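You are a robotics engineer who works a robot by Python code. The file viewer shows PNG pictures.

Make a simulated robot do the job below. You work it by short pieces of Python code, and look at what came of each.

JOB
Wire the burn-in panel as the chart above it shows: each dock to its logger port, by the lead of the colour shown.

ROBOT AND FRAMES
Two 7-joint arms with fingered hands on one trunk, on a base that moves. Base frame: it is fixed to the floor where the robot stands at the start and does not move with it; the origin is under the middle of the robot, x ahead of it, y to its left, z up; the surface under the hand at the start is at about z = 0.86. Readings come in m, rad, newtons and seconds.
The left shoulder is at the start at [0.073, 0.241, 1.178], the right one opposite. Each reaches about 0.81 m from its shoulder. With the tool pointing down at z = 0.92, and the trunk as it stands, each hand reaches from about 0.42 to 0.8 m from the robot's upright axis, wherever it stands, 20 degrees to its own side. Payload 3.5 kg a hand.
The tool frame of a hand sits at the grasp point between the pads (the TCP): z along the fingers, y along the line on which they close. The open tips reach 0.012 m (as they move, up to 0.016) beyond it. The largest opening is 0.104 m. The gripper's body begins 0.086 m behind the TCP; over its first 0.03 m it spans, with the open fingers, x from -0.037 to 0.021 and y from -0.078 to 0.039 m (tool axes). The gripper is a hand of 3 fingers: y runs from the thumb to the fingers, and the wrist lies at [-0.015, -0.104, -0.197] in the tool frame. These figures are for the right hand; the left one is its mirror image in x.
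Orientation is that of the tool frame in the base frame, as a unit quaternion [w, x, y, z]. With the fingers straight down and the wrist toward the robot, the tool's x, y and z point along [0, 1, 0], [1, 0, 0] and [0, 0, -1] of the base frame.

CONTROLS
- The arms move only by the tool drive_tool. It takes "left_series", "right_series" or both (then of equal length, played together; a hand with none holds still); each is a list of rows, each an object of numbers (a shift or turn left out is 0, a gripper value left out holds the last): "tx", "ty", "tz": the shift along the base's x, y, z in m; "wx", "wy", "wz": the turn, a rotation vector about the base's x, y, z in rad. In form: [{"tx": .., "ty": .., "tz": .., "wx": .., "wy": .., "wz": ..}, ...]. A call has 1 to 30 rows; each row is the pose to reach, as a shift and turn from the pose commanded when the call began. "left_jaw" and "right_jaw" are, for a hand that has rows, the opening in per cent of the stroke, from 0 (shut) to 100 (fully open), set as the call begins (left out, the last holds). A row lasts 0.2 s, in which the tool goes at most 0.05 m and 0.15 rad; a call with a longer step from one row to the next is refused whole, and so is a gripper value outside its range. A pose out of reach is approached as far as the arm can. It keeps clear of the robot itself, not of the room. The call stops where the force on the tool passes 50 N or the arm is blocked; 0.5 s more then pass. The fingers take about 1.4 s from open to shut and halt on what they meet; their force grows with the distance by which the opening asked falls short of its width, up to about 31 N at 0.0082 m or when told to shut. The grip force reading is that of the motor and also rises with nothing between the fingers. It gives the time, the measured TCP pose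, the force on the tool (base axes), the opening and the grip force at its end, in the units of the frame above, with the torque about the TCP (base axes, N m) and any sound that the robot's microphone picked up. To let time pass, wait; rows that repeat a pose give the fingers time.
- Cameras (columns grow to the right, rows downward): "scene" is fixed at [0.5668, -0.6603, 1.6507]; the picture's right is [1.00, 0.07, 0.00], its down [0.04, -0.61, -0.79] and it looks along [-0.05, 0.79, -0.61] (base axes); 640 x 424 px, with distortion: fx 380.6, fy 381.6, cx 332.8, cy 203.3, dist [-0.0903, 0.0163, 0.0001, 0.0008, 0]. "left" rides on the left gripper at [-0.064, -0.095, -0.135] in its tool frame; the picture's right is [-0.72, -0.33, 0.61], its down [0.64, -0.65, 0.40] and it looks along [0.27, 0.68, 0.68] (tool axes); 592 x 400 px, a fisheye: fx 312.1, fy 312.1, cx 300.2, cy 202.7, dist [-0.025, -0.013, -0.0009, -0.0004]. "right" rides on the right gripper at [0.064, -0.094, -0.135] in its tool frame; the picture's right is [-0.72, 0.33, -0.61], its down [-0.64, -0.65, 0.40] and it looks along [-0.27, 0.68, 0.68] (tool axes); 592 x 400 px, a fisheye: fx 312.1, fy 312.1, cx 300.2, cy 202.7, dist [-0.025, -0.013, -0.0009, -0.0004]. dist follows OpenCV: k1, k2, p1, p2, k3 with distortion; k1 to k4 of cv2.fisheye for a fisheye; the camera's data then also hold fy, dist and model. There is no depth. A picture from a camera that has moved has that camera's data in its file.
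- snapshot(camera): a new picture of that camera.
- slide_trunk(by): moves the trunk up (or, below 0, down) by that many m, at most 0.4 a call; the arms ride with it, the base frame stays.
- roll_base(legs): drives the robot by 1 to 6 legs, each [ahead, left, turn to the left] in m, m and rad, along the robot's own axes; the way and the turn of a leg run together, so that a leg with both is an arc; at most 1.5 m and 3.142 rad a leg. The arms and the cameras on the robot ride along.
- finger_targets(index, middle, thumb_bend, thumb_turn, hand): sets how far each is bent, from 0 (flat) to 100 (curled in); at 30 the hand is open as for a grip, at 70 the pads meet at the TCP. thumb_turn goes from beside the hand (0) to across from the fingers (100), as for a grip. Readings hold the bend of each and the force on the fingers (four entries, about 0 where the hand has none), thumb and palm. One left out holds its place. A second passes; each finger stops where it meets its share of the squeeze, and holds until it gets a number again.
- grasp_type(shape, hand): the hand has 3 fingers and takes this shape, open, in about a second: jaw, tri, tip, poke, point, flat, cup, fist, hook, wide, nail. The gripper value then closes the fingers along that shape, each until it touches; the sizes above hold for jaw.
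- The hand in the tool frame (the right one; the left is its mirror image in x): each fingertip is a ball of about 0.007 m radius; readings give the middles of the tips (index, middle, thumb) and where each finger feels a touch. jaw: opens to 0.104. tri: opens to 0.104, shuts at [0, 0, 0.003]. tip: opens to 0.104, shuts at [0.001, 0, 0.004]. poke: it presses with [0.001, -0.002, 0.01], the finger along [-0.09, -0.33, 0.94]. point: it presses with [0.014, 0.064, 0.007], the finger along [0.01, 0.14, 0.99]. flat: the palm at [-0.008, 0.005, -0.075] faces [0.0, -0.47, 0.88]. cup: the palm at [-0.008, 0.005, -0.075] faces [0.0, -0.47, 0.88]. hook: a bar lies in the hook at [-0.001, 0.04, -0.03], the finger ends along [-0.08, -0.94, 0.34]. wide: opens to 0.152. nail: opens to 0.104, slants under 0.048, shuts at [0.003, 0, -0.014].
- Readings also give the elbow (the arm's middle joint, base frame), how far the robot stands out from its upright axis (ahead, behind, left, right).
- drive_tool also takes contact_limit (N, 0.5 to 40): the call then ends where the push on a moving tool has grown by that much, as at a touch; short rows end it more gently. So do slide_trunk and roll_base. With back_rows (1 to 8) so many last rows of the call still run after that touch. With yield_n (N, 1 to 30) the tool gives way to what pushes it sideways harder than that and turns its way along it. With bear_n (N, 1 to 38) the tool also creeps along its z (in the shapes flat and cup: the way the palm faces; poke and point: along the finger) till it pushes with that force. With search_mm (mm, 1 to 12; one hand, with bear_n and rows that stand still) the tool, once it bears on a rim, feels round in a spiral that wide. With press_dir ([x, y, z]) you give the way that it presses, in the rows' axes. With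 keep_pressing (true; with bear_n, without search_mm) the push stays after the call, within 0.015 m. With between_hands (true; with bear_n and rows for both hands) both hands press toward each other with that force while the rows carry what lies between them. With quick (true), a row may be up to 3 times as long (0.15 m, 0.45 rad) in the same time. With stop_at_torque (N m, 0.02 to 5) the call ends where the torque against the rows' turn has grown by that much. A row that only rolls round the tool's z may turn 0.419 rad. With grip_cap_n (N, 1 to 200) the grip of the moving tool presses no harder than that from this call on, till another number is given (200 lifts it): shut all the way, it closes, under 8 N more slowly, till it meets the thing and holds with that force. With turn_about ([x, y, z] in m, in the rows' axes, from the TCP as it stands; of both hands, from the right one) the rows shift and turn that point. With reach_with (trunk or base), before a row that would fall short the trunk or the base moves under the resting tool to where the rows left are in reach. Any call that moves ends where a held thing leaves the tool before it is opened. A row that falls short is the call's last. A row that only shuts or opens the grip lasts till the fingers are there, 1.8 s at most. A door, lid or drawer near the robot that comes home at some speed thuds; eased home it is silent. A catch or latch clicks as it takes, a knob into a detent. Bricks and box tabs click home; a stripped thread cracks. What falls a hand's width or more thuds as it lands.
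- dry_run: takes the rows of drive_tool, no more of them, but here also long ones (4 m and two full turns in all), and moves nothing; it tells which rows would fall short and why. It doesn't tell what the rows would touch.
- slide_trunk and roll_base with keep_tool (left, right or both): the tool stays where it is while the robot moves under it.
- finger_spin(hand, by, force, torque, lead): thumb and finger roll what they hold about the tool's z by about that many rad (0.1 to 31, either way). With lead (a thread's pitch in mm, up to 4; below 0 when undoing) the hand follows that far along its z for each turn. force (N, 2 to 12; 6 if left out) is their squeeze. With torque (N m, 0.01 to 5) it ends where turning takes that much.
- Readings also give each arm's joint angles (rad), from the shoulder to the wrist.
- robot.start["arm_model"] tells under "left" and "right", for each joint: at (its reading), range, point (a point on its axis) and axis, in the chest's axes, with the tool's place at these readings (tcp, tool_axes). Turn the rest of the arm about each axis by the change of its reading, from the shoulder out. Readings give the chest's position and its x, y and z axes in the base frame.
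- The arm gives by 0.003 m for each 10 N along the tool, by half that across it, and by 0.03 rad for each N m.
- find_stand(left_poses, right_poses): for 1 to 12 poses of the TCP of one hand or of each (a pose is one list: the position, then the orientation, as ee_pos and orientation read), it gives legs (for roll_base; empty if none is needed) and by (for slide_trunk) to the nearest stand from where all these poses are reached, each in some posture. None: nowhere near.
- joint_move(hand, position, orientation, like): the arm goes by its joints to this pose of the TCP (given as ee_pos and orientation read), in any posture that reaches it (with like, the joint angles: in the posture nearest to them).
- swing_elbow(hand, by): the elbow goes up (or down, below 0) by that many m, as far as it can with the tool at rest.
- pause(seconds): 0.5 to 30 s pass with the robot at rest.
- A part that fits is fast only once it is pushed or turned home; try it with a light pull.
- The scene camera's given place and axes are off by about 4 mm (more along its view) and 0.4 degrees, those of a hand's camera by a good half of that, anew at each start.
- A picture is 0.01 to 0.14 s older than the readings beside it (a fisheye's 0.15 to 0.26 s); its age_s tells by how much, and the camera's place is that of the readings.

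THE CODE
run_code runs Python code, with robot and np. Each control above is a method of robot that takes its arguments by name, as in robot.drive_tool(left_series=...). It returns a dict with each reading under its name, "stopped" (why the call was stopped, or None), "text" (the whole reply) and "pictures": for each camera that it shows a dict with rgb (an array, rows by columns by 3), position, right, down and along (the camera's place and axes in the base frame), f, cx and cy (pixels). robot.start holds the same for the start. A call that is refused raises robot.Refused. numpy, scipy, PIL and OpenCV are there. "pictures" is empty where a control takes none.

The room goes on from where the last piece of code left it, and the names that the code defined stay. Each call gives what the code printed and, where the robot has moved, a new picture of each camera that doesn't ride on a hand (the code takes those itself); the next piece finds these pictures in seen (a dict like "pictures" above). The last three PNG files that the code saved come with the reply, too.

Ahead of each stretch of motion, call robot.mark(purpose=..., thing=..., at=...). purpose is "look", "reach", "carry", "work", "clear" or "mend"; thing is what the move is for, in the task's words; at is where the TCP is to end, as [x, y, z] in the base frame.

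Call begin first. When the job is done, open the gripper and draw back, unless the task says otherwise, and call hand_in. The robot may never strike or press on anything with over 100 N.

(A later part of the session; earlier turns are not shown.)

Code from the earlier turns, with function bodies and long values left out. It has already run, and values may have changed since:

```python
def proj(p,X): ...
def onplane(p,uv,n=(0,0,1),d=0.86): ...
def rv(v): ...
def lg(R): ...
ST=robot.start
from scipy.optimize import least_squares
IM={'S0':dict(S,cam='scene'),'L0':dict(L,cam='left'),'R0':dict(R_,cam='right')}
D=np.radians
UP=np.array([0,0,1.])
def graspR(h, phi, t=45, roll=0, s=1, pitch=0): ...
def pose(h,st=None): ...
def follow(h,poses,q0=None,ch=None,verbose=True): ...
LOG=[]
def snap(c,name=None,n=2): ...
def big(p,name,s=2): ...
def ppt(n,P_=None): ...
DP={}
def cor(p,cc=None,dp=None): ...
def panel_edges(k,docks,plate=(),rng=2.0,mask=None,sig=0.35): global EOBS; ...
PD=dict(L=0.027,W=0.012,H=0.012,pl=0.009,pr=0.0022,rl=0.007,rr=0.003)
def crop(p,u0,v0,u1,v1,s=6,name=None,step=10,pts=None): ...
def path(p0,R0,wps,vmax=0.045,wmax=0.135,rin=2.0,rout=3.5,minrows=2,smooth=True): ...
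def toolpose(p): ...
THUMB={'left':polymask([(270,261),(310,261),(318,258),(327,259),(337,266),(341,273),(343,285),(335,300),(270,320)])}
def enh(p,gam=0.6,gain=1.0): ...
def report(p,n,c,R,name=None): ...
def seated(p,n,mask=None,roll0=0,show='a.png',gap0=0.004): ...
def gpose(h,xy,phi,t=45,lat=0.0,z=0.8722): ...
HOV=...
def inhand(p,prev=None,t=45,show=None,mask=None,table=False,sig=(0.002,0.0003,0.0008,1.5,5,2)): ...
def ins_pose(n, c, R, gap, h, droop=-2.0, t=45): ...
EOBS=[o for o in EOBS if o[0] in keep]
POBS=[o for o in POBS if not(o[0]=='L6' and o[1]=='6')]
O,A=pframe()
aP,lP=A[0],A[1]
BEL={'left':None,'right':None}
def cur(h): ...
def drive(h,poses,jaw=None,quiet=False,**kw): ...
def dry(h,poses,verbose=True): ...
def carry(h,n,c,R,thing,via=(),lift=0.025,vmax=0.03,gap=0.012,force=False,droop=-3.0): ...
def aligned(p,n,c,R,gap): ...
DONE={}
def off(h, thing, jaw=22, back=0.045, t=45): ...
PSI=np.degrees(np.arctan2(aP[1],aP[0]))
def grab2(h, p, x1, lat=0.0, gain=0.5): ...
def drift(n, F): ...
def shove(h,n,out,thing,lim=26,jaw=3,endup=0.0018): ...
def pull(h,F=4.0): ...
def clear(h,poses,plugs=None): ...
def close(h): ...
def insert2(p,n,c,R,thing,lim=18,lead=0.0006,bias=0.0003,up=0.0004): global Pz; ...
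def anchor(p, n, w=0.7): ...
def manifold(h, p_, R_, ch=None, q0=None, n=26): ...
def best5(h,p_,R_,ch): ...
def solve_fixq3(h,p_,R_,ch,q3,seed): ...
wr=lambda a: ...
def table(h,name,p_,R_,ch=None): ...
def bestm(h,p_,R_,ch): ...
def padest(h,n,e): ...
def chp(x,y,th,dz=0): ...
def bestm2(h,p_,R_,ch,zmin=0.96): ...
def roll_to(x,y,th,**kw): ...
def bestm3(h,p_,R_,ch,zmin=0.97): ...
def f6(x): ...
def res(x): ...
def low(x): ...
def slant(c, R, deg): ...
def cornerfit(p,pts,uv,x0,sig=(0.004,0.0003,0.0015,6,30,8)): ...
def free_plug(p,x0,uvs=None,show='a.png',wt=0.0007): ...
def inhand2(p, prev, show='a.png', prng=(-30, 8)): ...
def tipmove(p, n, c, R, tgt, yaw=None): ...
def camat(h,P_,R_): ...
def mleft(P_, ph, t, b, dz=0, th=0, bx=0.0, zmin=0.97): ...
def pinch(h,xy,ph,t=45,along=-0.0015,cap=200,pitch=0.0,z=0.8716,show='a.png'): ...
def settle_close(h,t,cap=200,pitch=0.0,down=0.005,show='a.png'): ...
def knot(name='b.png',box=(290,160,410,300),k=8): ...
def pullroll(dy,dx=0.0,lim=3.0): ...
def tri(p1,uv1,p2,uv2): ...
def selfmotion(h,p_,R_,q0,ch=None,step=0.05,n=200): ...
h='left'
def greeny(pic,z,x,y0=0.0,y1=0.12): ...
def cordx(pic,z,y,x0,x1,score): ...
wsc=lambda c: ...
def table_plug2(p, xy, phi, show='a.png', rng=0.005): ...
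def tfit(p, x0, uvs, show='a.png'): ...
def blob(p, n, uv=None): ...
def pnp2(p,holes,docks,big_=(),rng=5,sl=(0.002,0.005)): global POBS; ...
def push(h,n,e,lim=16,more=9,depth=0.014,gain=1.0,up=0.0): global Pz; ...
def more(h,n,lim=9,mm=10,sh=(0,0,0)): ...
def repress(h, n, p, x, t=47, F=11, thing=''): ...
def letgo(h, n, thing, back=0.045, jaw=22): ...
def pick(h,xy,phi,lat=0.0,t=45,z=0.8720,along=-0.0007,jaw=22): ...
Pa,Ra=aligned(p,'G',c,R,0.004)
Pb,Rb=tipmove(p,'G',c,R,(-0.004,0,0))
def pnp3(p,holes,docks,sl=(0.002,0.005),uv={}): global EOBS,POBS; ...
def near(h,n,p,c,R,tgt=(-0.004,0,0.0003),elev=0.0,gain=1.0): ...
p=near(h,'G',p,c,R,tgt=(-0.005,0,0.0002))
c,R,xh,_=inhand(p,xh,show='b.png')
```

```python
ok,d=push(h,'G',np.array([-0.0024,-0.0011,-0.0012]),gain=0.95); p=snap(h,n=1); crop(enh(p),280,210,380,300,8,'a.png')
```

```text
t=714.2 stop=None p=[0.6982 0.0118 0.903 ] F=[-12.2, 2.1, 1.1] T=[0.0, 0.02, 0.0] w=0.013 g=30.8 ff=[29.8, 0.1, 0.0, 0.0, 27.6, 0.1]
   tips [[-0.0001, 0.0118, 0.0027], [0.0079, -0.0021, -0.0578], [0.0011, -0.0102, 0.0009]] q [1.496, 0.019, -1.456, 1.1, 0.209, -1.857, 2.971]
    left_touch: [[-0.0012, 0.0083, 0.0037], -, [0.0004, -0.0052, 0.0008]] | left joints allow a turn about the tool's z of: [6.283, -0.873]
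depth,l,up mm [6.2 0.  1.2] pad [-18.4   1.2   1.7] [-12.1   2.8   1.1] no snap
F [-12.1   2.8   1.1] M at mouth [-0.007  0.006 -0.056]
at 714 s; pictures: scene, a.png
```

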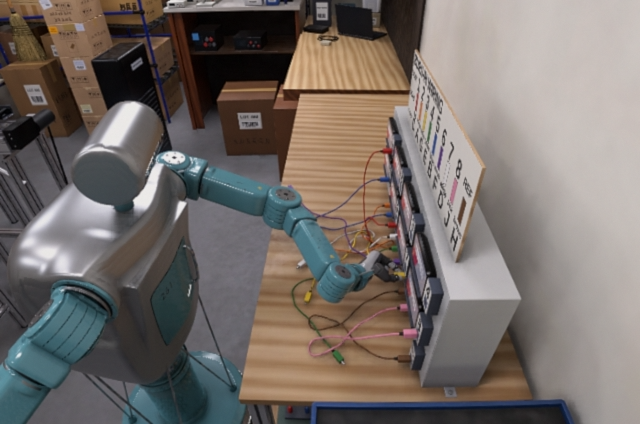

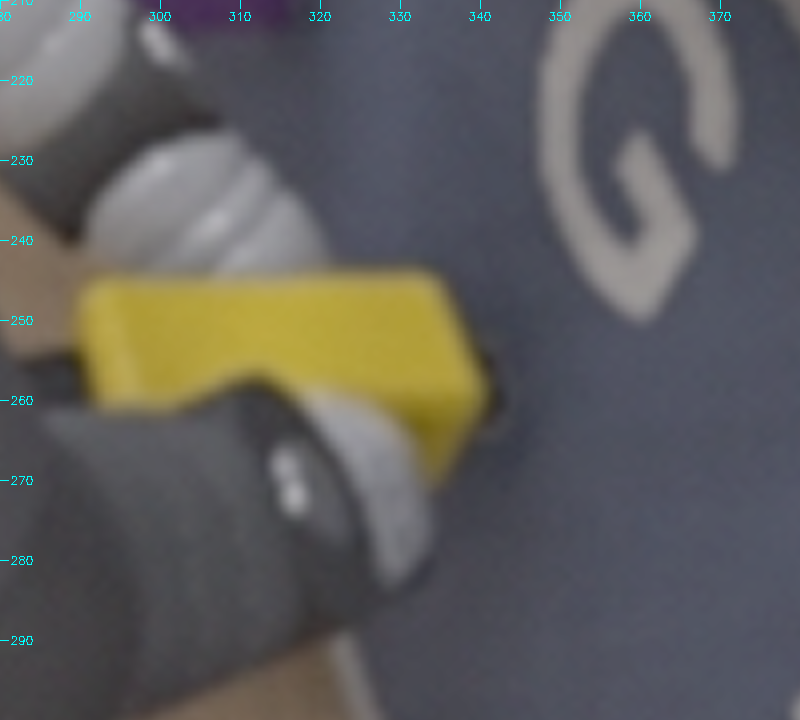

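```python
ok,d=more(h,'G',lim=12,mm=11,sh=(0,0.0003,0)); p=snap(h,n=1); crop(enh(p),280,210,380,300,8,'a.png')
```

```text
t=716.7 stop=stopped in row 7 (left hand): the force on the tool changed by as much as was asked; the commanded pose now lies on the row's line, as far along as the tool got p=[0.7043 0.0102 0.9028] F=[-6.4, 0.7, 1.6] T=[-0.06, 0.01, 0.02] w=0.0125 g=31.0 ff=[28.9, 0.1, 0.1, 0.0, 27.6, 0.0]
   tips [[-0.0015, 0.0131, 0.0029], [0.0079, -0.0021, -0.0578], [0.002, -0.0092, -0.0002]] q [1.496, 0.005, -1.447, 1.066, 0.201, -1.84, 2.96]
    left_touch: [[-0.0008, 0.008, 0.0035], -, [0.002, -0.0042, 0.0009]] | left joints allow a turn about the tool's z of: [6.283, -0.873] | heard: snap | stopped in row 7 (left hand): the force on the tool changed by as much as was asked; the commanded pose now lies on the row's line, as far along as the tool got
depth,l,up mm [12.2 -1.9  1. ] pad [-12.8   0.    1.4] [-6.3  1.1  1.6] SNAP
F [-6.3  1.1  1.6] M at mouth [-0.065  0.018 -0.007]
at 717 s; pictures: scene, a.png
```

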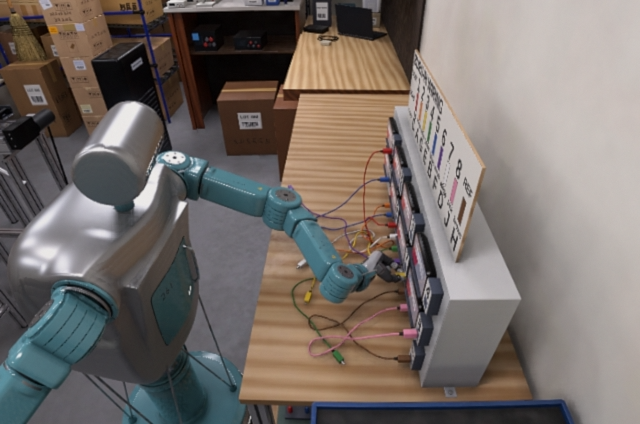

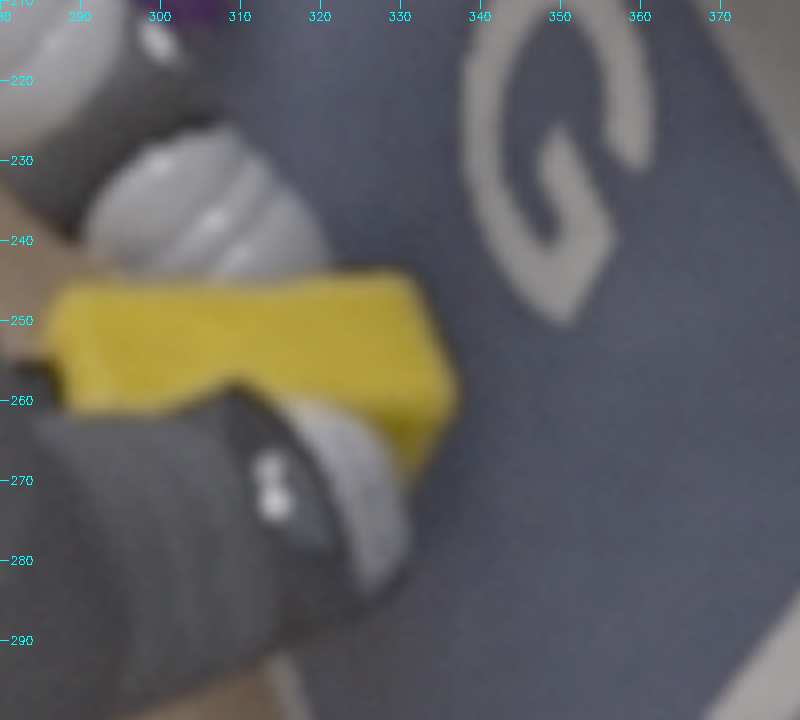

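```python
f=pull(h,2.0)
if f>0.5:
    p0,R0=cur(h); Rn=graspR(h,-5,47); tgt=p0+0.047*(-aP*0.72+UP*0.69)
    robot.mark(purpose='clear',thing='yellow plug in G',at=tgt.tolist())
    drive(h,[(p0+aP*0.0015,R0)]*2+path(p0+aP*0.0015,R0,[(p0-0.018*R0[:,2],R0),(tgt,Rn)],vmax=0.015,rin=2,rout=2),jaw=22)
    p=snap(h,n=3); pnp3(p,['7','6'],['6','7']); x,b=seated(p,'G',HOV[h],0,gap0=0.001,show='a.png'); DONE['G']=x; seated(p,'F',HOV[h],0,gap0=0.001,show=None); big(p,'b.png'); s=knot('c.png',box=(280,160,410,310),k=8)
```

```text
pull: cmd 4.2 mm, moved 1.0 mm, force along 1.4 N [1.4 1.2 1.7] None []
t=719.9 stop=None p=[0.6702 0.009  0.9348] F=[0.4, 0.1, -0.4] T=[0.02, -0.01, -0.04] w=0.023 g=0.0 ff=[0.0, 0.1, 0.1, 0.1, 0.1, 0.1]
   tips [[0.0, 0.0179, 0.0041], [0.0092, -0.0036, -0.0487], [-0.0004, -0.0187, 0.003]] q [1.552, 0.194, -1.405, 1.461, 0.333, -1.934, 2.759]
    left joints allow a turn about the tool's z of: [6.283, -0.524]
pnp L286 [('7', [0.2, 0.0]), ('6', [-0.1, 1.1])] edges 40 rms 0.51 slack [ 0.1 -1.1 -0.5 -3.7  3.5 -0.9]
seated G gap,l,up mm [ 1.09 -0.32  0.02] deg [-0.9  1.3  1.1] sd [0.34 0.2  0.35] [0.8 1.4 1.1] rms 0.78
seated F gap,l,up mm [ 1.78  0.04 -0.03] deg [1.8 0.3 2.3] sd [0.42 0.3  0.34] [2.2 2.6 1.7] rms 0.82
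at 720 s; pictures: scene, a.png, b.png, c.png
```

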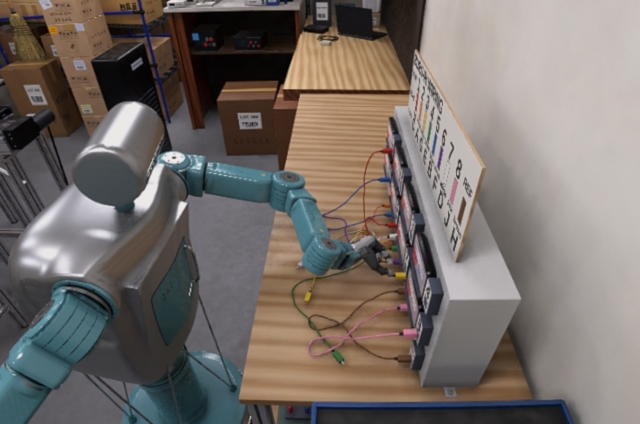

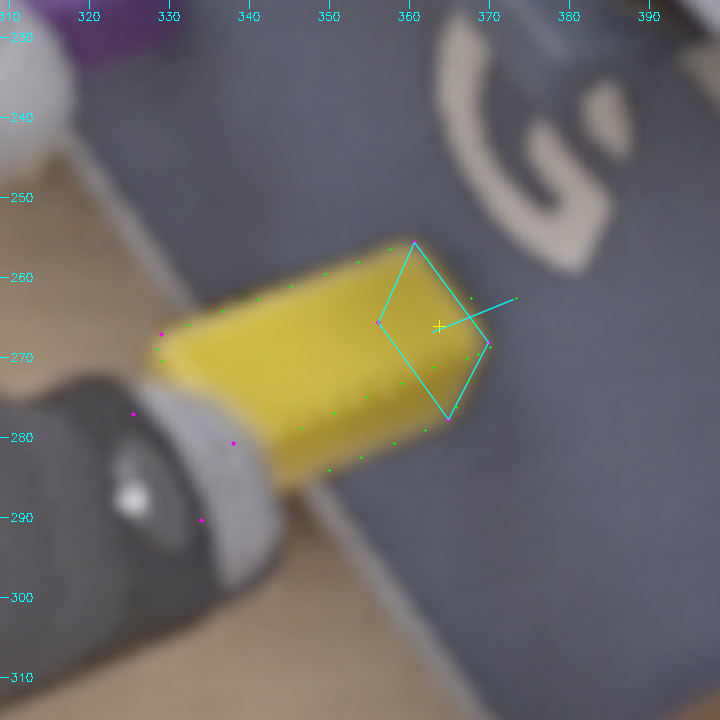

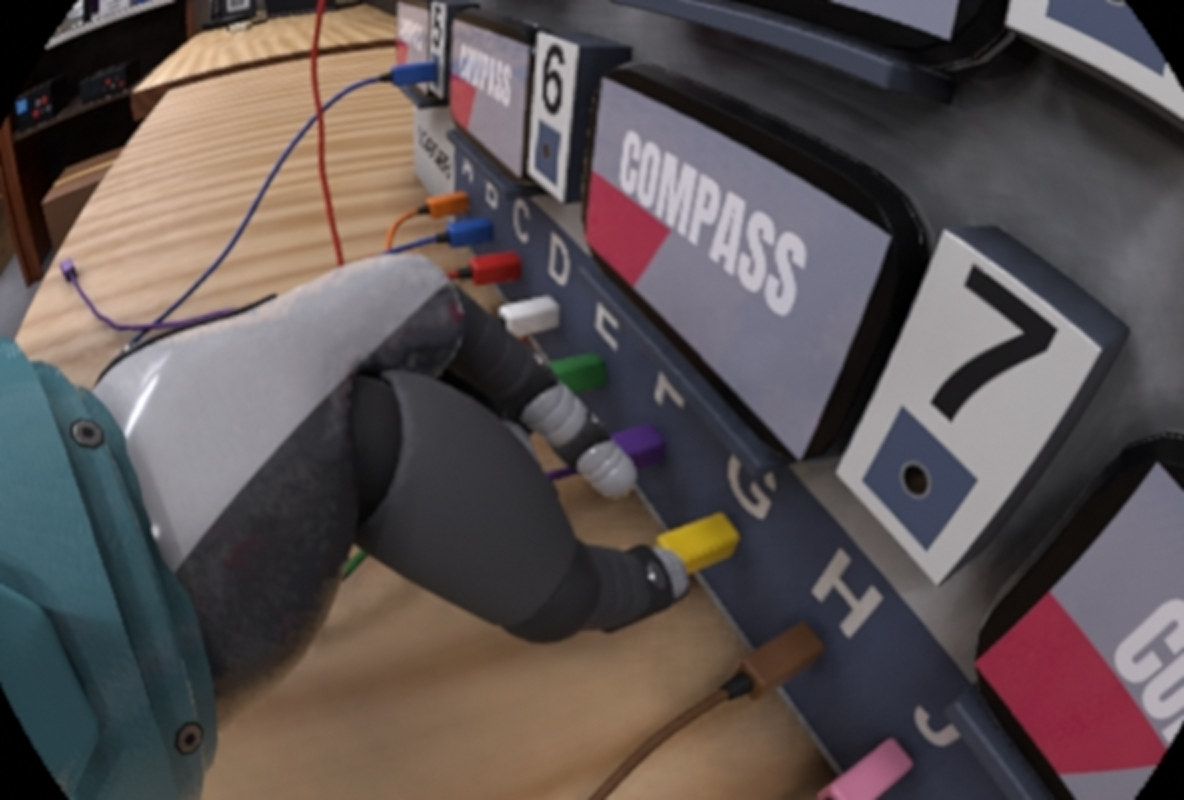

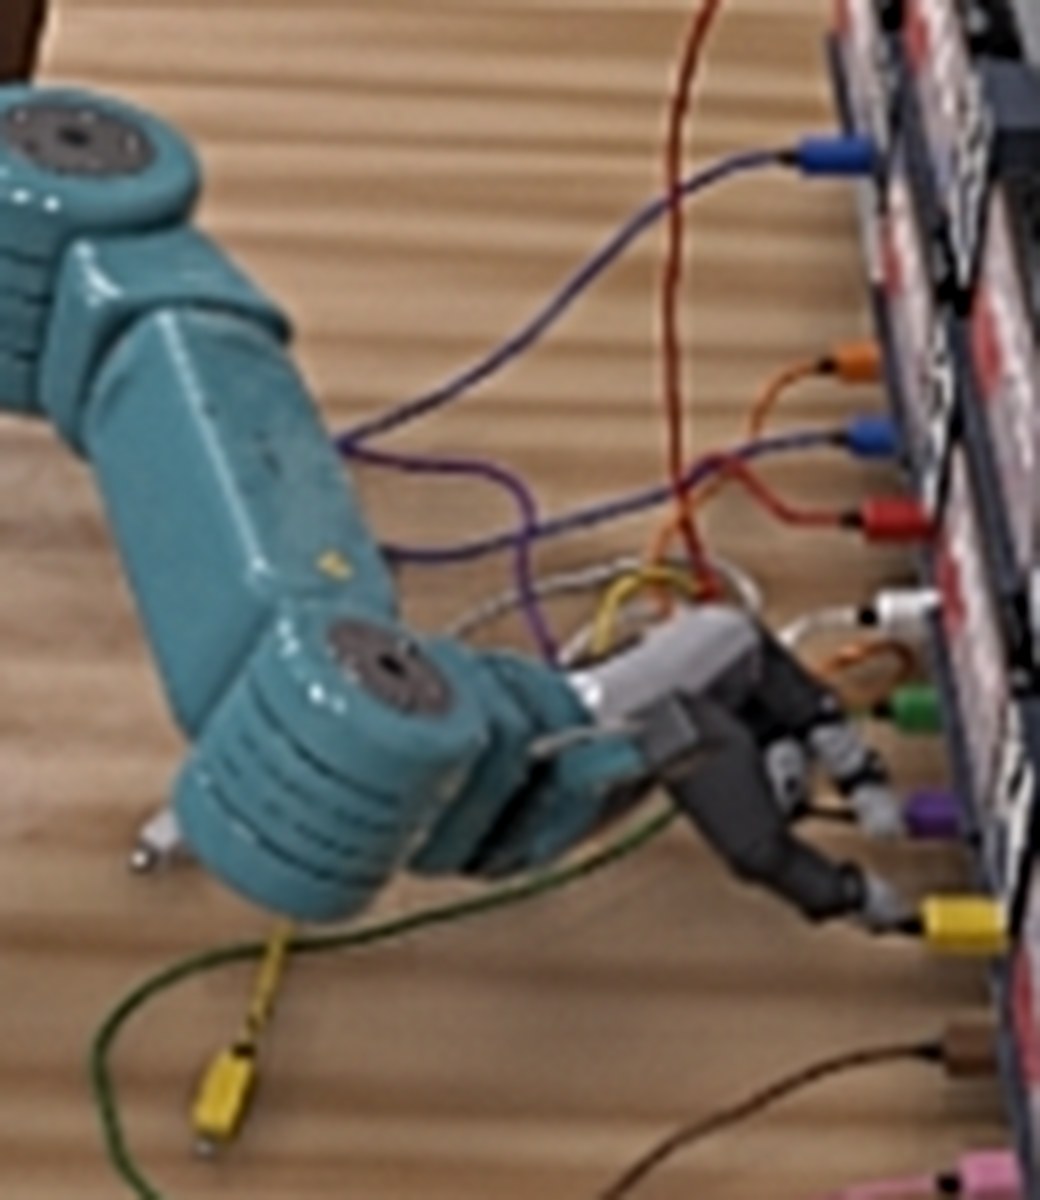

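```python
print(onplane(cor(p),np.array([34,134.]),d=0.867), onplane(cor(p),np.array([42,150.]),d=0.864))
def mright(P_,ph,t,b,dz=0,th=0,bx=0.0,zmin=0.97,roll=0): return bestm3('right',np.array(P_),graspR('right',ph,t,roll),chp(bx,b,th,dz),zmin)
for b in (0.25,0.33,0.41):
    print('b',b)
    for nm,P_,ph,t in [('P2',(0.41,0.44,0.872),110,50),('6',ppt('6')-0.015*aP,PSI,50),('orange',(0.445,0.175,0.872),150,48),('2',ppt('2')-0.015*aP,PSI,50),('5',ppt('5')-0.015*aP,PSI,48)]:
        print('   ',nm,mright(P_,ph,t,b))
print([ (l['t'],l['left_joint angles'],l['left_ee_pos'],l['robot x, y, heading']) for l in LOG if 'robot x, y, heading' in l and l['robot x, y, heading'][1]>0.3][::25])
```

```text
[0.3504 0.4226 0.867 ] [0.3902 0.3546 0.864 ]
b 0.25
    P2 0.21 [ 1.41  0.21 -1.6   1.9  -2.66  0.76 -1.19] el [ 0.37 -0.03  0.99]
    6 0.37 [ 2.25  0.06 -2.2   1.47 -1.97  1.53  0.07] el [0.37 0.01 1.22]
    orange -0.35 [ 1.35  0.74 -1.3   1.58 -0.94  1.1  -3.35] el [ 0.32 -0.17  1.01]
    2 0.37 [ 2.46  0.05 -2.2   1.4  -1.78  1.51 -0.12] el [0.34 0.02 1.28]
    5 -0.10 [ 1.83 -0.5  -1.6   0.58 -2.51  1.78 -0.37] el [0.34 0.18 1.11]
b 0.33
    P2 0.24 [ 1.41  0.48 -1.6   2.1  -2.62  0.7  -1.24] el [ 0.35 -0.03  1.  ]
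    6 0.37 [ 2.26  0.31 -2.2   1.64 -2.1   1.51  0.04] el [0.36 0.02 1.22]
    orange -0.42 [ 1.16  0.84 -1.    1.54 -1.    1.34 -3.42] el [ 0.28 -0.12  0.99]
    2 0.37 [ 2.48  0.29 -2.2   1.58 -1.91  1.49 -0.15] el [0.33 0.02 1.28]
    5 0.24 [ 2.03 -0.16 -1.9   1.14 -2.12  1.76 -0.1 ] el [0.38 0.16 1.17]
b 0.41
    P2 0.29 [ 1.41  0.76 -1.6   2.22 -2.51  0.57 -1.39] el [ 0.31 -0.02  1.02]
    6 0.38 [ 2.05  0.64 -1.9   1.74 -2.4   1.63 -0.2 ] el [0.34 0.01 1.16]
    orange -0.59 [ 1.17  0.96 -1.    1.42 -0.91  1.48 -3.59] el [ 0.26 -0.07  1.01]
    2 0.37 [ 2.27  0.62 -1.9   1.68 -2.21  1.64 -0.35] el [0.33 0.01 1.22]
    5 0.37 [ 2.27  0.   -2.2   1.44 -1.89  1.54  0.05] el [0.37 0.19 1.23]
[(139.1, [-0.243, 2.218, -0.503, 1.574, 0.691, 0.831, 2.065], [0.4658, 0.8772, 1.0206], [-0.0011, 0.423, 0.003]), (210.2, [-0.229, 2.225, -0.511, 1.58, 0.693, 0.834, 2.068], [0.4672, 0.8761, 1.0207], [-0.0005, 0.4254, 0.007]), (273.9, [-0.227, 2.225, -0.513, 1.58, 0.693, 0.834, 2.068], [0.4681, 0.8771, 1.0221], [-0.0005, 0.4254, 0.007]), (338.9, [0.033, 2.143, -0.595, 1.655, 0.517, 0.77, 2.143], [0.4658, 0.8768, 0.951], [-0.0005, 0.4254, 0.007])]
at 720 s; pictures: none, as the robot has not moved
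```

```python
T_=[('P2',(0.355,0.42,0.872),115,50),('6',ppt('6')-0.015*aP,PSI,50),('orange',(0.445,0.175,0.872),150,45),('2',ppt('2')-0.015*aP,PSI,50),('5',ppt('5')-0.015*aP,PSI,48)]
for th,b,bx in ((15,0.15,0),(25,0.1,0),(25,0.17,0),(35,0.1,-0.03),(35,0.18,-0.03),(45,0.12,-0.05)):
    print(th,b,bx,[(nm,(mright(P_,ph,t,b,th=th,bx=bx) or 'None')[:5]) for nm,P_,ph,t in T_])
```

```text
15 0.15 0 [('P2', '0.03 '), ('6', '0.30 '), ('orange', '0.00 '), ('2', '0.30 '), ('5', 'None')]
25 0.1 0 [('P2', '-0.02'), ('6', '0.20 '), ('orange', '0.12 '), ('2', '0.18 '), ('5', '-0.00')]
25 0.17 0 [('P2', '-0.07'), ('6', '0.17 '), ('orange', '-0.06'), ('2', '0.15 '), ('5', '0.22 ')]
35 0.1 -0.03 [('P2', '-0.05'), ('6', '0.12 '), ('orange', '-0.01'), ('2', '0.08 '), ('5', '0.20 ')]
35 0.18 -0.03 [('P2', '-0.12'), ('6', '0.08 '), ('orange', '-0.43'), ('2', '0.07 '), ('5', '0.17 ')]
45 0.12 -0.05 [('P2', '-0.09'), ('6', '0.07 '), ('orange', '-0.22'), ('2', '0.07 '), ('5', '0.13 ')]
at 720 s; pictures: none, as the robot has not moved
```

```python
for b in (0.05,0.15,0.25,0.32):
    for t in (15,28,40):
        print(b,t,[(mright(P_,ph,t,b) or 'None')[:5] for P_,ph in [((0.445,0.175,0.872),150),((0.38,0.32,0.92),130),((0.385,0.22,0.872),90)]],(mright((0.385,0.22,0.872),90,50,b) or 'None')[:5])
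print(ST['right_joint angles'],ST['left_joint angles'])
```

```text
0.05 15 ['0.44 ', '0.10 ', '0.21 '] -0.04
0.05 28 ['0.19 ', '0.21 ', '0.23 '] -0.04
0.05 40 ['0.04 ', '0.30 ', '0.18 '] -0.04
0.15 15 ['0.30 ', '0.43 ', '0.30 '] -0.19
0.15 28 ['0.08 ', '0.54 ', '0.20 '] -0.19
0.15 40 ['-0.07', '0.60 ', '0.05 '] -0.19
0.25 15 ['0.01 ', '0.32 ', '0.03 '] -0.15
0.25 28 ['-0.11', '0.33 ', '-0.04'] -0.15
0.25 40 ['-0.20', '0.37 ', '-0.05'] -0.15
0.32 15 ['-0.19', '0.17 ', '-0.10'] -0.05
0.32 28 ['-0.30', '0.21 ', '-0.13'] -0.05
0.32 40 ['-0.36', '0.28 ', '-0.10'] -0.05
[2.407, 2.152, -1.731, 1.988, -1.203, 1.216, -2.704] [1.552, 0.194, -1.405, 1.461, 0.333, -1.934, 2.759]
at 720 s; pictures: none, as the robot has not moved
```

```python
h='left'; p0,R0=cur(h); Pk=np.array([0.44,0.31,1.01])
pa=path(p0,R0,[(np.array([0.60,0.03,0.975]),graspR(h,-38,46)),(np.array([0.51,0.12,1.0]),graspR(h,-68,45)),(Pk,graspR(h,-80,42))]); print(len(pa),clear(h,pa)); r=dry(h,pa)
if 'every row' in r['text']:
    robot.mark(purpose='clear',thing='left hand, out of the way',at=Pk.tolist()); drive(h,pa); p=snap(h,n=2); big(p,'a.png')
    s=knot('b.png',box=(280,160,410,310),k=8)
    robot.mark(purpose='reach',thing='purple lead, free plug',at=[0.355,0.42,0.872]); roll_to(-0.003,0.30,0)
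```

```text
17 (0.0205, 0, 0, 'panel')
every row is in reach
t=723.4 stop=None p=[0.4398 0.3107 1.0082] F=[-0.4, 0.0, -0.4] T=[0.05, -0.01, 0.06] w=0.023 g=0.1 ff=[0.1, 0.1, 0.0, 0.1, 0.0, 0.0]
   tips [[0.0, 0.0179, 0.0041], [0.0079, -0.0035, -0.0476], [-0.0004, -0.0187, 0.003]] q [1.648, 1.862, -1.346, 1.97, 2.143, -0.817, 0.358]
    left joints allow a turn about the tool's z of: [1.047, -2.793]
base [-0.0035, 0.2948, -0.002] None L [0.4412, 0.7056, 1.0084] R [0.3651, -0.1716, 1.0109] []
at 726 s; pictures: scene, a.png, b.png
```

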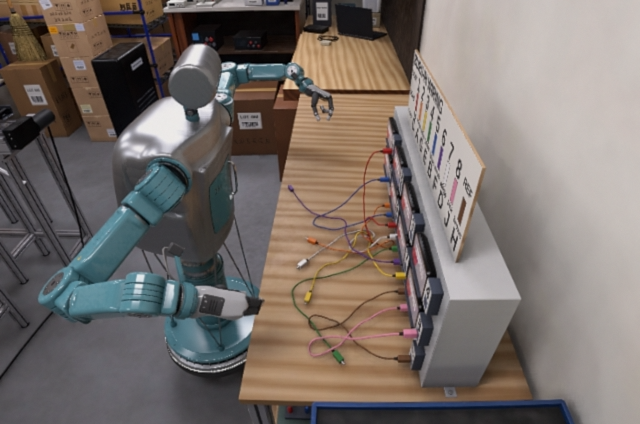

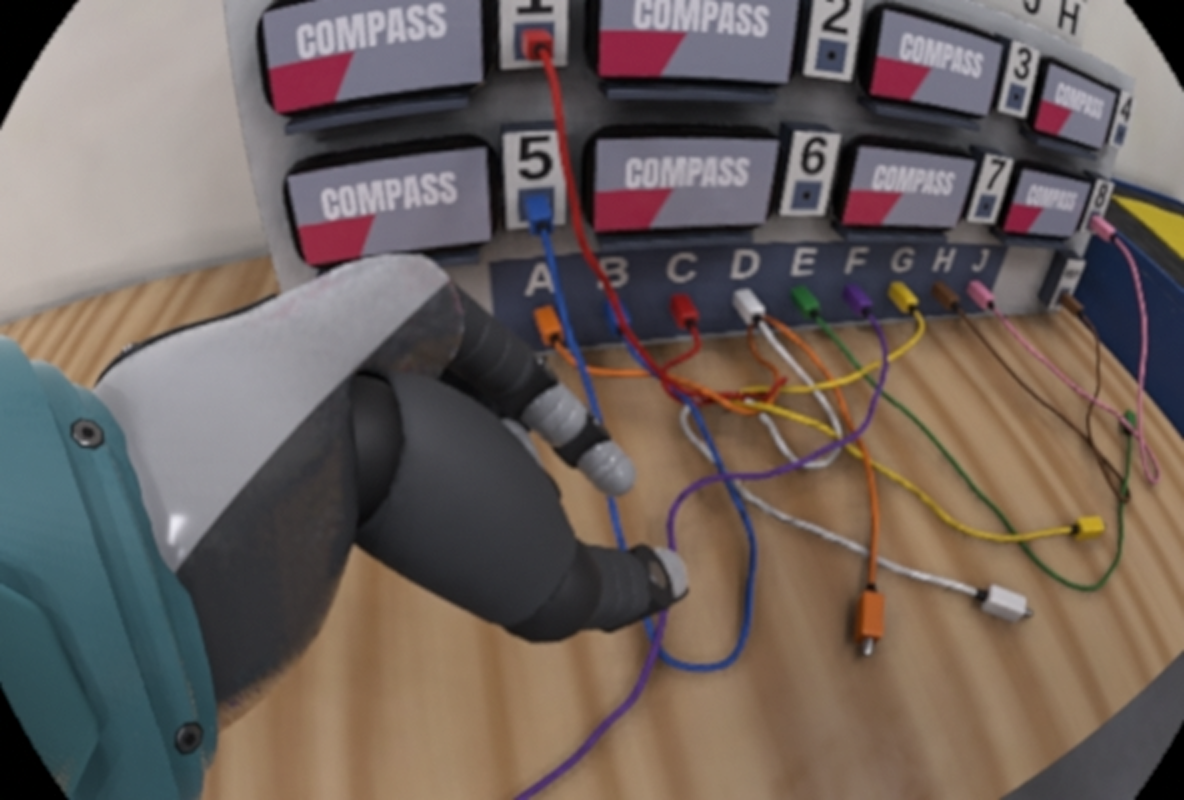

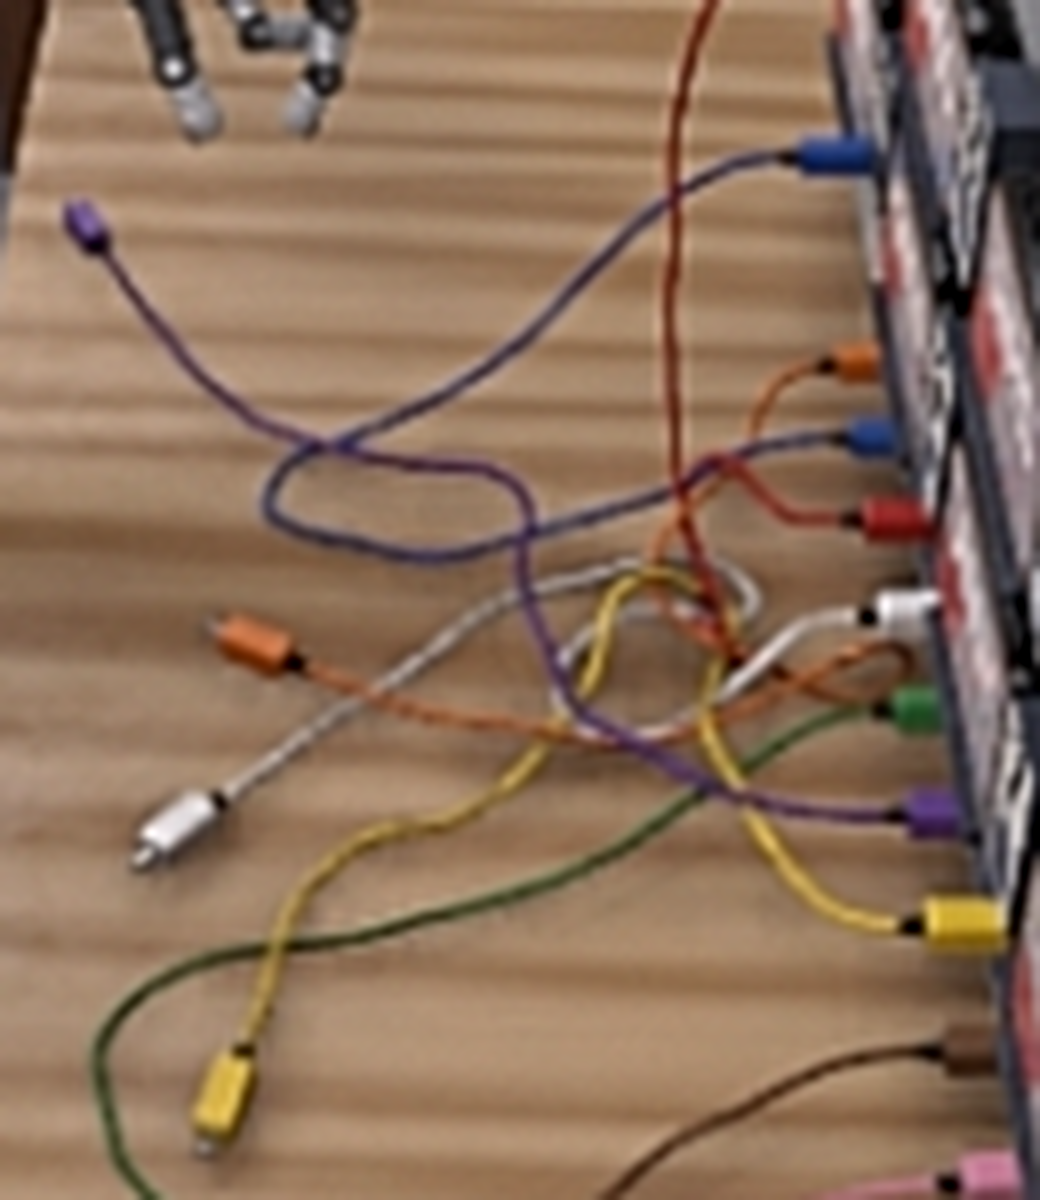

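```python
h='right'; s=snap('scene',n=4)
P2=onplane(cor(s),np.array([280+87/8-0.44,160+225/8-0.44]),d=0.868); Q2=onplane(cor(s),np.array([280+125/8-0.44,160+282/8-0.44]),d=0.865); ph=np.degrees(np.arctan2(*(P2-Q2)[[1,0]])); print(P2,ph)
G,Rg=gpose(h,P2[:2],ph,50); Hv=G-0.05*Rg[:,2]; BEL[h]=None; p0,R0=cur(h)
pa=path(p0,R0,[(np.array([0.42,0.08,1.0]),graspR(h,92,45)),(np.array([0.40,0.28,0.955]),graspR(h,ph-5,49)),(Hv,Rg)]); print(len(pa)); follow(h,pa+[(G,Rg)]); r=dry(h,pa+[(G,Rg)])
if 'every row' in r['text']:
    robot.mark(purpose='reach',thing='purple lead, free plug',at=G.tolist()); drive(h,pa,jaw=22); p=snap(h,n=3); big(p,'a.png')
```

```text
[0.3485 0.4222 0.868 ] 121.18683695859447
17
  max err 0.0000 min margin 0.10 end q [ 1.09  0.43 -1.31  2.14 -2.39  0.83 -1.76] elbow [ 0.314 -0.043  0.929]
every row is in reach
t=729.8 stop=None p=[0.371  0.3876 0.9035] F=[0.3, -0.7, -0.4] T=[0.01, -0.02, 0.04] w=0.0259 g=0.1 ff=[0.0, 0.1, 0.0, 0.0, 0.0, 0.0]
   tips [[-0.0003, 0.0186, 0.004], [-0.009, -0.0035, -0.0477], [-0.0001, -0.0192, 0.0024]] q [1.632, 0.565, -1.733, 2.185, -2.381, 0.503, -1.377]
    right joints allow a turn about the tool's z of: [6.283, -2.618]
at 730 s; pictures: scene, a.png
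```

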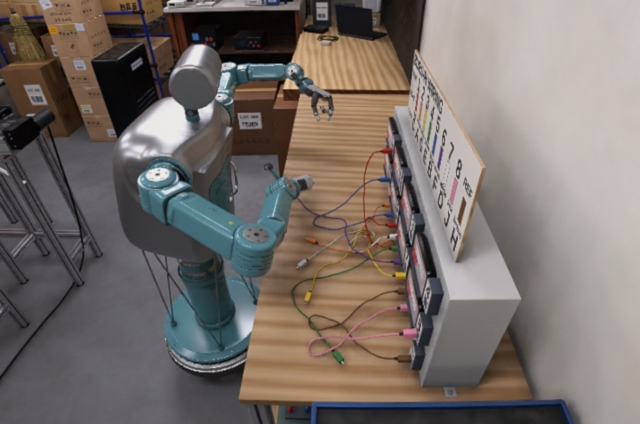

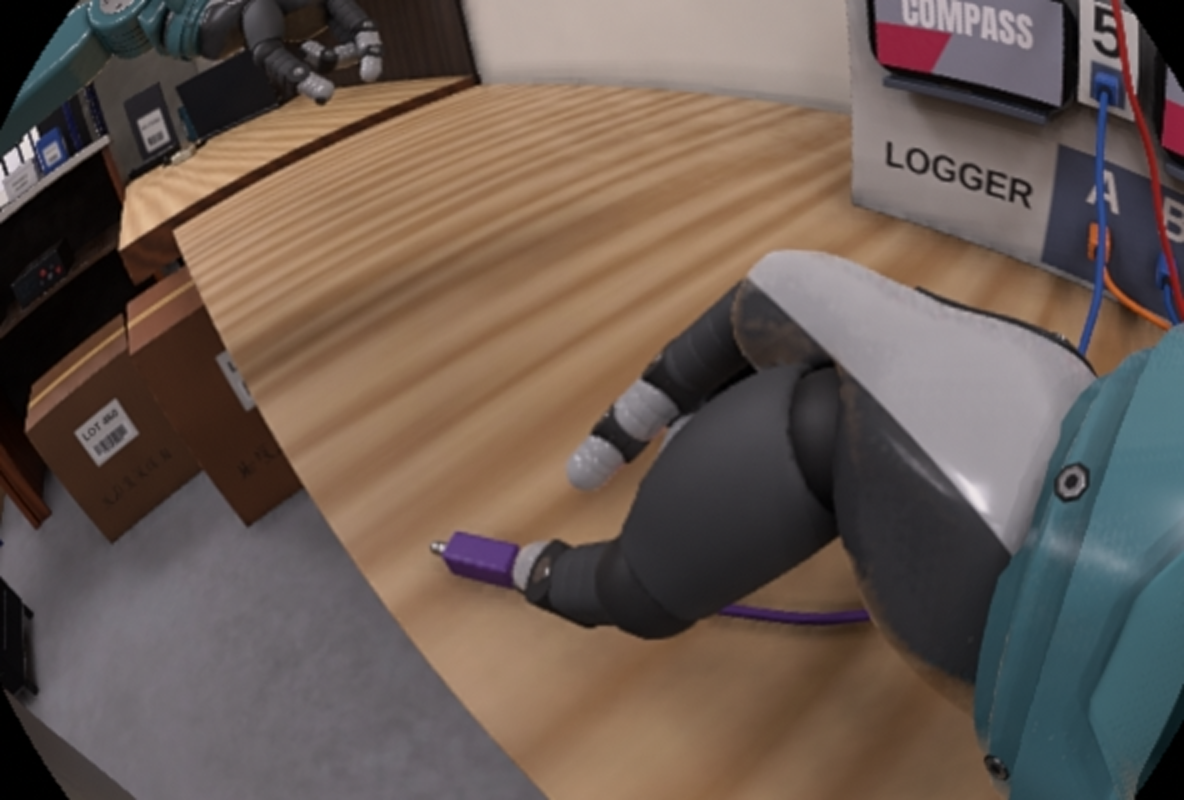

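```python
c0=onplane(cor(p),np.array([241,280.]),d=0.868); print(c0)
xp=table_plug2(p,c0[:2],ph,rng=0.004); print(cur(h)[0],pose(h)[0], np.degrees(lg(cur(h)[1]@pose(h)[1].T)))
```

```text
[0.3479 0.4242 0.868 ]
[(-30, 0.67), (-15, 0.76), (0, 0.8), (15, 0.78), (30, 0.78), (45, 0.74)]
plug centre [0.3489 0.4245] phi,roll,pitch [121.8  -1.9  -0. ] rms 0.63 n 32
[0.3704 0.388  0.9043] [0.371  0.3876 0.9035] [-0.0278 -0.0579 -0.1553]
at 730 s; pictures: a.png
```

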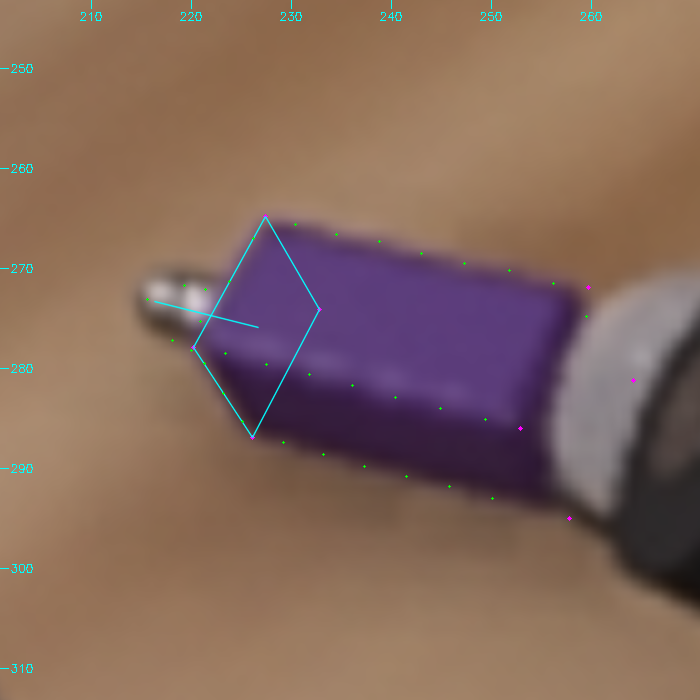

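```python
out=pinch(h,xp[:2],121.8,t=53,along=-0.001,cap=200)
if out: c,R,xh=out
```

```text
t=733.2 stop=stopped in row 3 (right hand): the force on the tool changed by as much as was asked; the commanded pose now lies on the row's line, as far along as the tool got p=[0.3511 0.4217 0.8711] F=[-0.3, -0.2, 0.0] T=[-0.03, 0.02, -0.01] w=0.0217 g=12.8 ff=[6.9, 0.1, 0.1, 0.0, 6.9, 0.0]
   tips [[0.0012, 0.0112, 0.0014], [-0.0089, -0.0021, -0.0507], [0.0004, -0.0118, 0.0014]] q [1.452, 0.463, -1.707, 2.114, -2.56, 0.515, -1.319]
    right_touch: [[0.0013, 0.0073, 0.002], -, [0.0006, -0.0059, 0.0014]] | right joints allow a turn about the tool's z of: [6.283, -2.618] | stopped in row 3 (right hand): the force on the tool changed by as much as was asked; the commanded pose now lies on the row's line, as far along as the tool got
dz -0.0005 dxy [-0.0004 -0.0005]
t=734.1 stop=None p=[0.3512 0.4218 0.8716] F=[0.3, -0.3, 1.1] T=[-0.01, 0.01, 0.01] w=0.0155 g=13.0 ff=[10.5, 0.1, 0.1, 0.1, 10.3, 0.0]
   tips [[0.0013, 0.0111, 0.0029], [-0.0097, -0.0023, -0.0585], [0.0003, -0.0122, 0.0022]] q [1.452, 0.463, -1.707, 2.114, -2.56, 0.513, -1.319]
    left_mean force: [-0.06, -0.01, 0.34] | right_mean force: [0.48, -0.15, 0.33] | right_touch: [[0.0012, 0.0068, 0.0032], -, [0.0001, -0.0058, 0.0024]] | right joints allow a turn about the tool's z of: [6.283, -2.618]
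in hand: mm [13.3   0.09 -2.98] deg [1.6 7.7 0.6] sd [0.26 0.33 0.42] [0.9 1.  1.7] rms 0.90 n 21 tip(a,l,up) [24.6  0.8 -7.4]
at 734 s; pictures: scene, a.png
```

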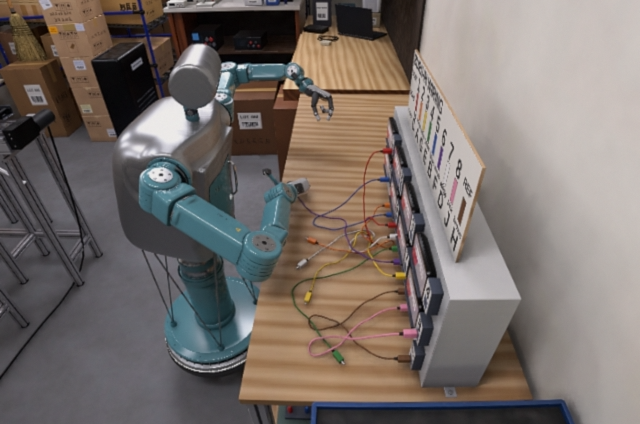

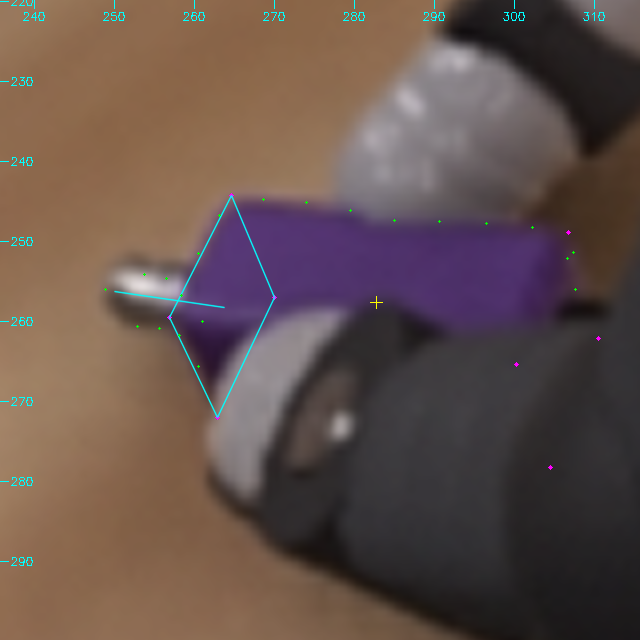

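```python
BEL[h]=None; p0,R0=cur(h)
via=[(p0+[0.006,-0.002,0.035],R0),(np.array([0.44,0.37,0.975]),graspR(h,85,50)),(np.array([0.52,0.24,1.0]),graspR(h,52,48)),(np.array([0.585,0.15,1.003]),graspR(h,16,47))]
Pi,Ri=ins_pose('6',c,R,0.012,h,droop=-6)
pa=path(p0,R0,via+[(Pi-0.02*aP+[0,0,0.005],Ri),(Pi,Ri)],vmax=0.04); print(clear(h,pa)); follow(h,pa)
p=carry(h,'6',c,R,'purple plug to dock 6',via=via,lift=0,droop=-6,vmax=0.04)
if p: big(p,'b.png'); c,R,xh,_=inhand2(p,xh,show='a.png')
```

```text
(0.0208, 20, 12, 'panel')
  max err 0.0000 min margin 0.15 end q [ 2.2   0.26 -2.08  1.62 -2.06  1.65 -0.  ] elbow [0.368 0.003 1.216]
rows 21
every row is in reach
t=738.8 stop=None p=[0.6536 0.1343 0.9997] F=[-0.2, 0.1, 0.1] T=[0.01, -0.02, 0.0] w=0.014 g=14.1 ff=[11.5, 0.0, 0.0, 0.1, 11.5, 0.0]
   tips [[0.0013, 0.0111, 0.0029], [-0.0089, -0.0015, -0.0587], [0.0009, -0.0119, 0.0018]] q [2.032, 0.33, -1.854, 1.62, -2.246, 1.805, -0.106]
    right_touch: [[0.0009, 0.0062, 0.0029], -, [0.0011, -0.0074, 0.0023]] | right joints allow a turn about the tool's z of: [4.189, -1.222]
coarse 0.58 [6. 2. 1.]
in hand: mm [12.94  0.06 -3.31] deg [3.8 3.4 1.5] sd [0.2  0.25 0.32] [1.1 1.5 1.5] rms 1.06 n 20 tip(a,l,up) [24.6  2.1 -5.6]
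at 739 s; pictures: scene, b.png, a.png
```

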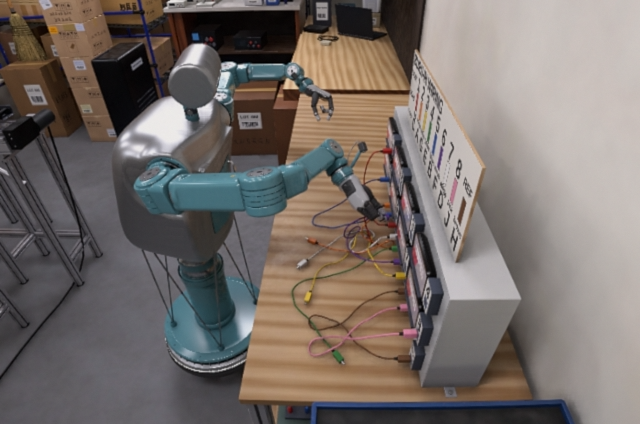

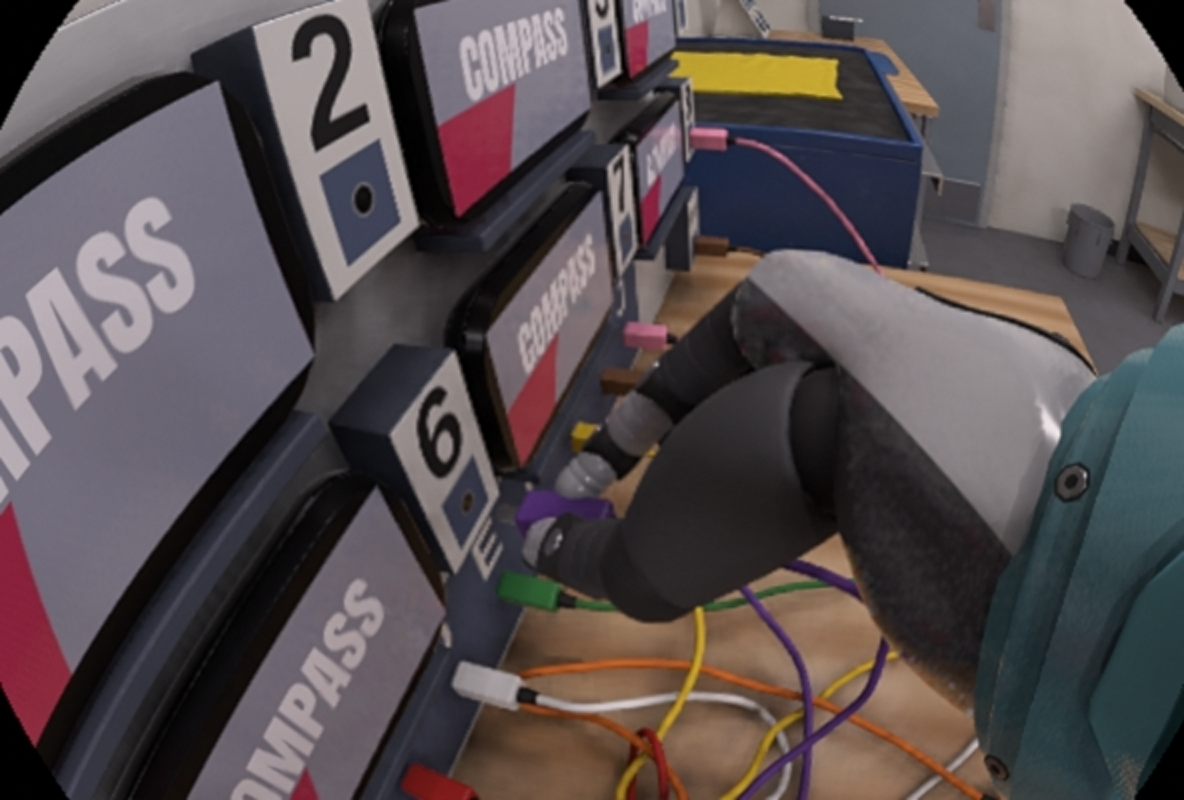

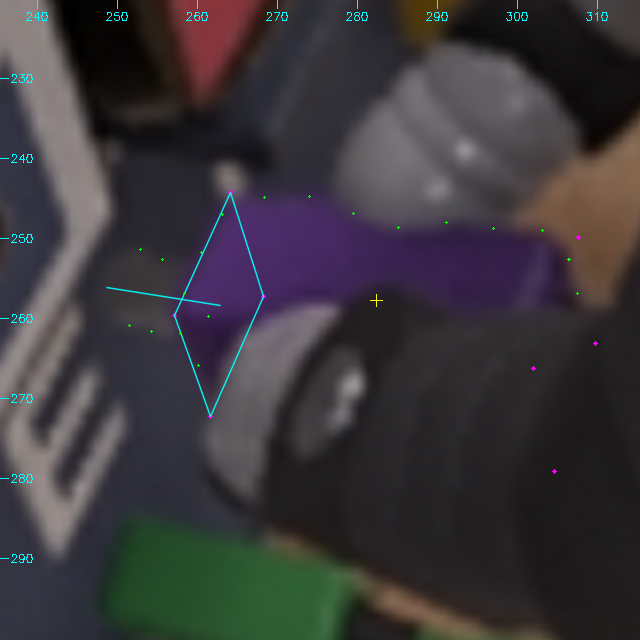

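```python
pnp3(p,['6','2'],['6','2','7','3']); anchor(p,'6'); e,a,tp,tR=report(p,'6',c,R,'b.png')
if np.abs(e[1:]).max()<0.007 and abs(e[0]+0.012)<0.006:
    robot.mark(purpose='work',thing='purple plug into dock 6',at=(cur(h)[0]+0.022*aP).tolist())
    p=near(h,'6',p,c,R,tgt=(-0.005,0,0.0),gain=0.7); c,R,xh,_=inhand(p,xh,show='c.png'); pnp3(p,['2'],['6','2','7','3']); e,a,tp,tR=report(p,'6',c,R,'a.png')
```

```text
pnp R293 [('6', [0.4, -1.1]), ('2', [-0.3, 0.4])] edges 73 rms 0.56 slack [-0.6 -0.8  0.4  0.8  1.   0.6]
anchor [-0.4  1.1] [ 0.18 -0.51]
tip - socket (a,l,up) mm [-11.5    0.65  -0.13] yaw,elev deg [ 2.3 -1.6] | vision tool - reading mm [-0.8 -0.9 -0.2]
t=740.0 stop=None p=[0.6595 0.1335 0.9993] F=[-0.4, 0.3, 0.4] T=[0.0, 0.02, -0.01] w=0.0143 g=14.3 ff=[11.4, 0.0, 0.0, 0.0, 11.4, 0.0]
   tips [[0.001, 0.0099, 0.0039], [-0.0089, -0.0015, -0.0587], [0.0009, -0.0119, 0.0018]] q [2.082, 0.295, -1.922, 1.59, -2.197, 1.773, -0.052]
    right_touch: [[0.0021, 0.0059, 0.0028], -, [0.001, -0.0065, 0.0021]] | right joints allow a turn about the tool's z of: [4.189, -1.222]
in hand: mm [12.56  0.03 -3.03] deg [3.5 3.9 2. ] sd [0.2  0.27 0.34] [0.8 1.1 1.5] rms 0.91 n 22 tip(a,l,up) [24.5  2.1 -5.6]
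pnp R294 [('2', [-0.3, 0.3])] edges 69 rms 0.51 slack [-0.2  1.   2.4  0.5  0.9 -0.1]
tip - socket (a,l,up) mm [-5.41  1.16 -1.77] yaw,elev deg [ 0.5 -0.9] | vision tool - reading mm [-0.7  1.3 -2.1]
at 740 s; pictures: scene, b.png, c.png, a.png
```

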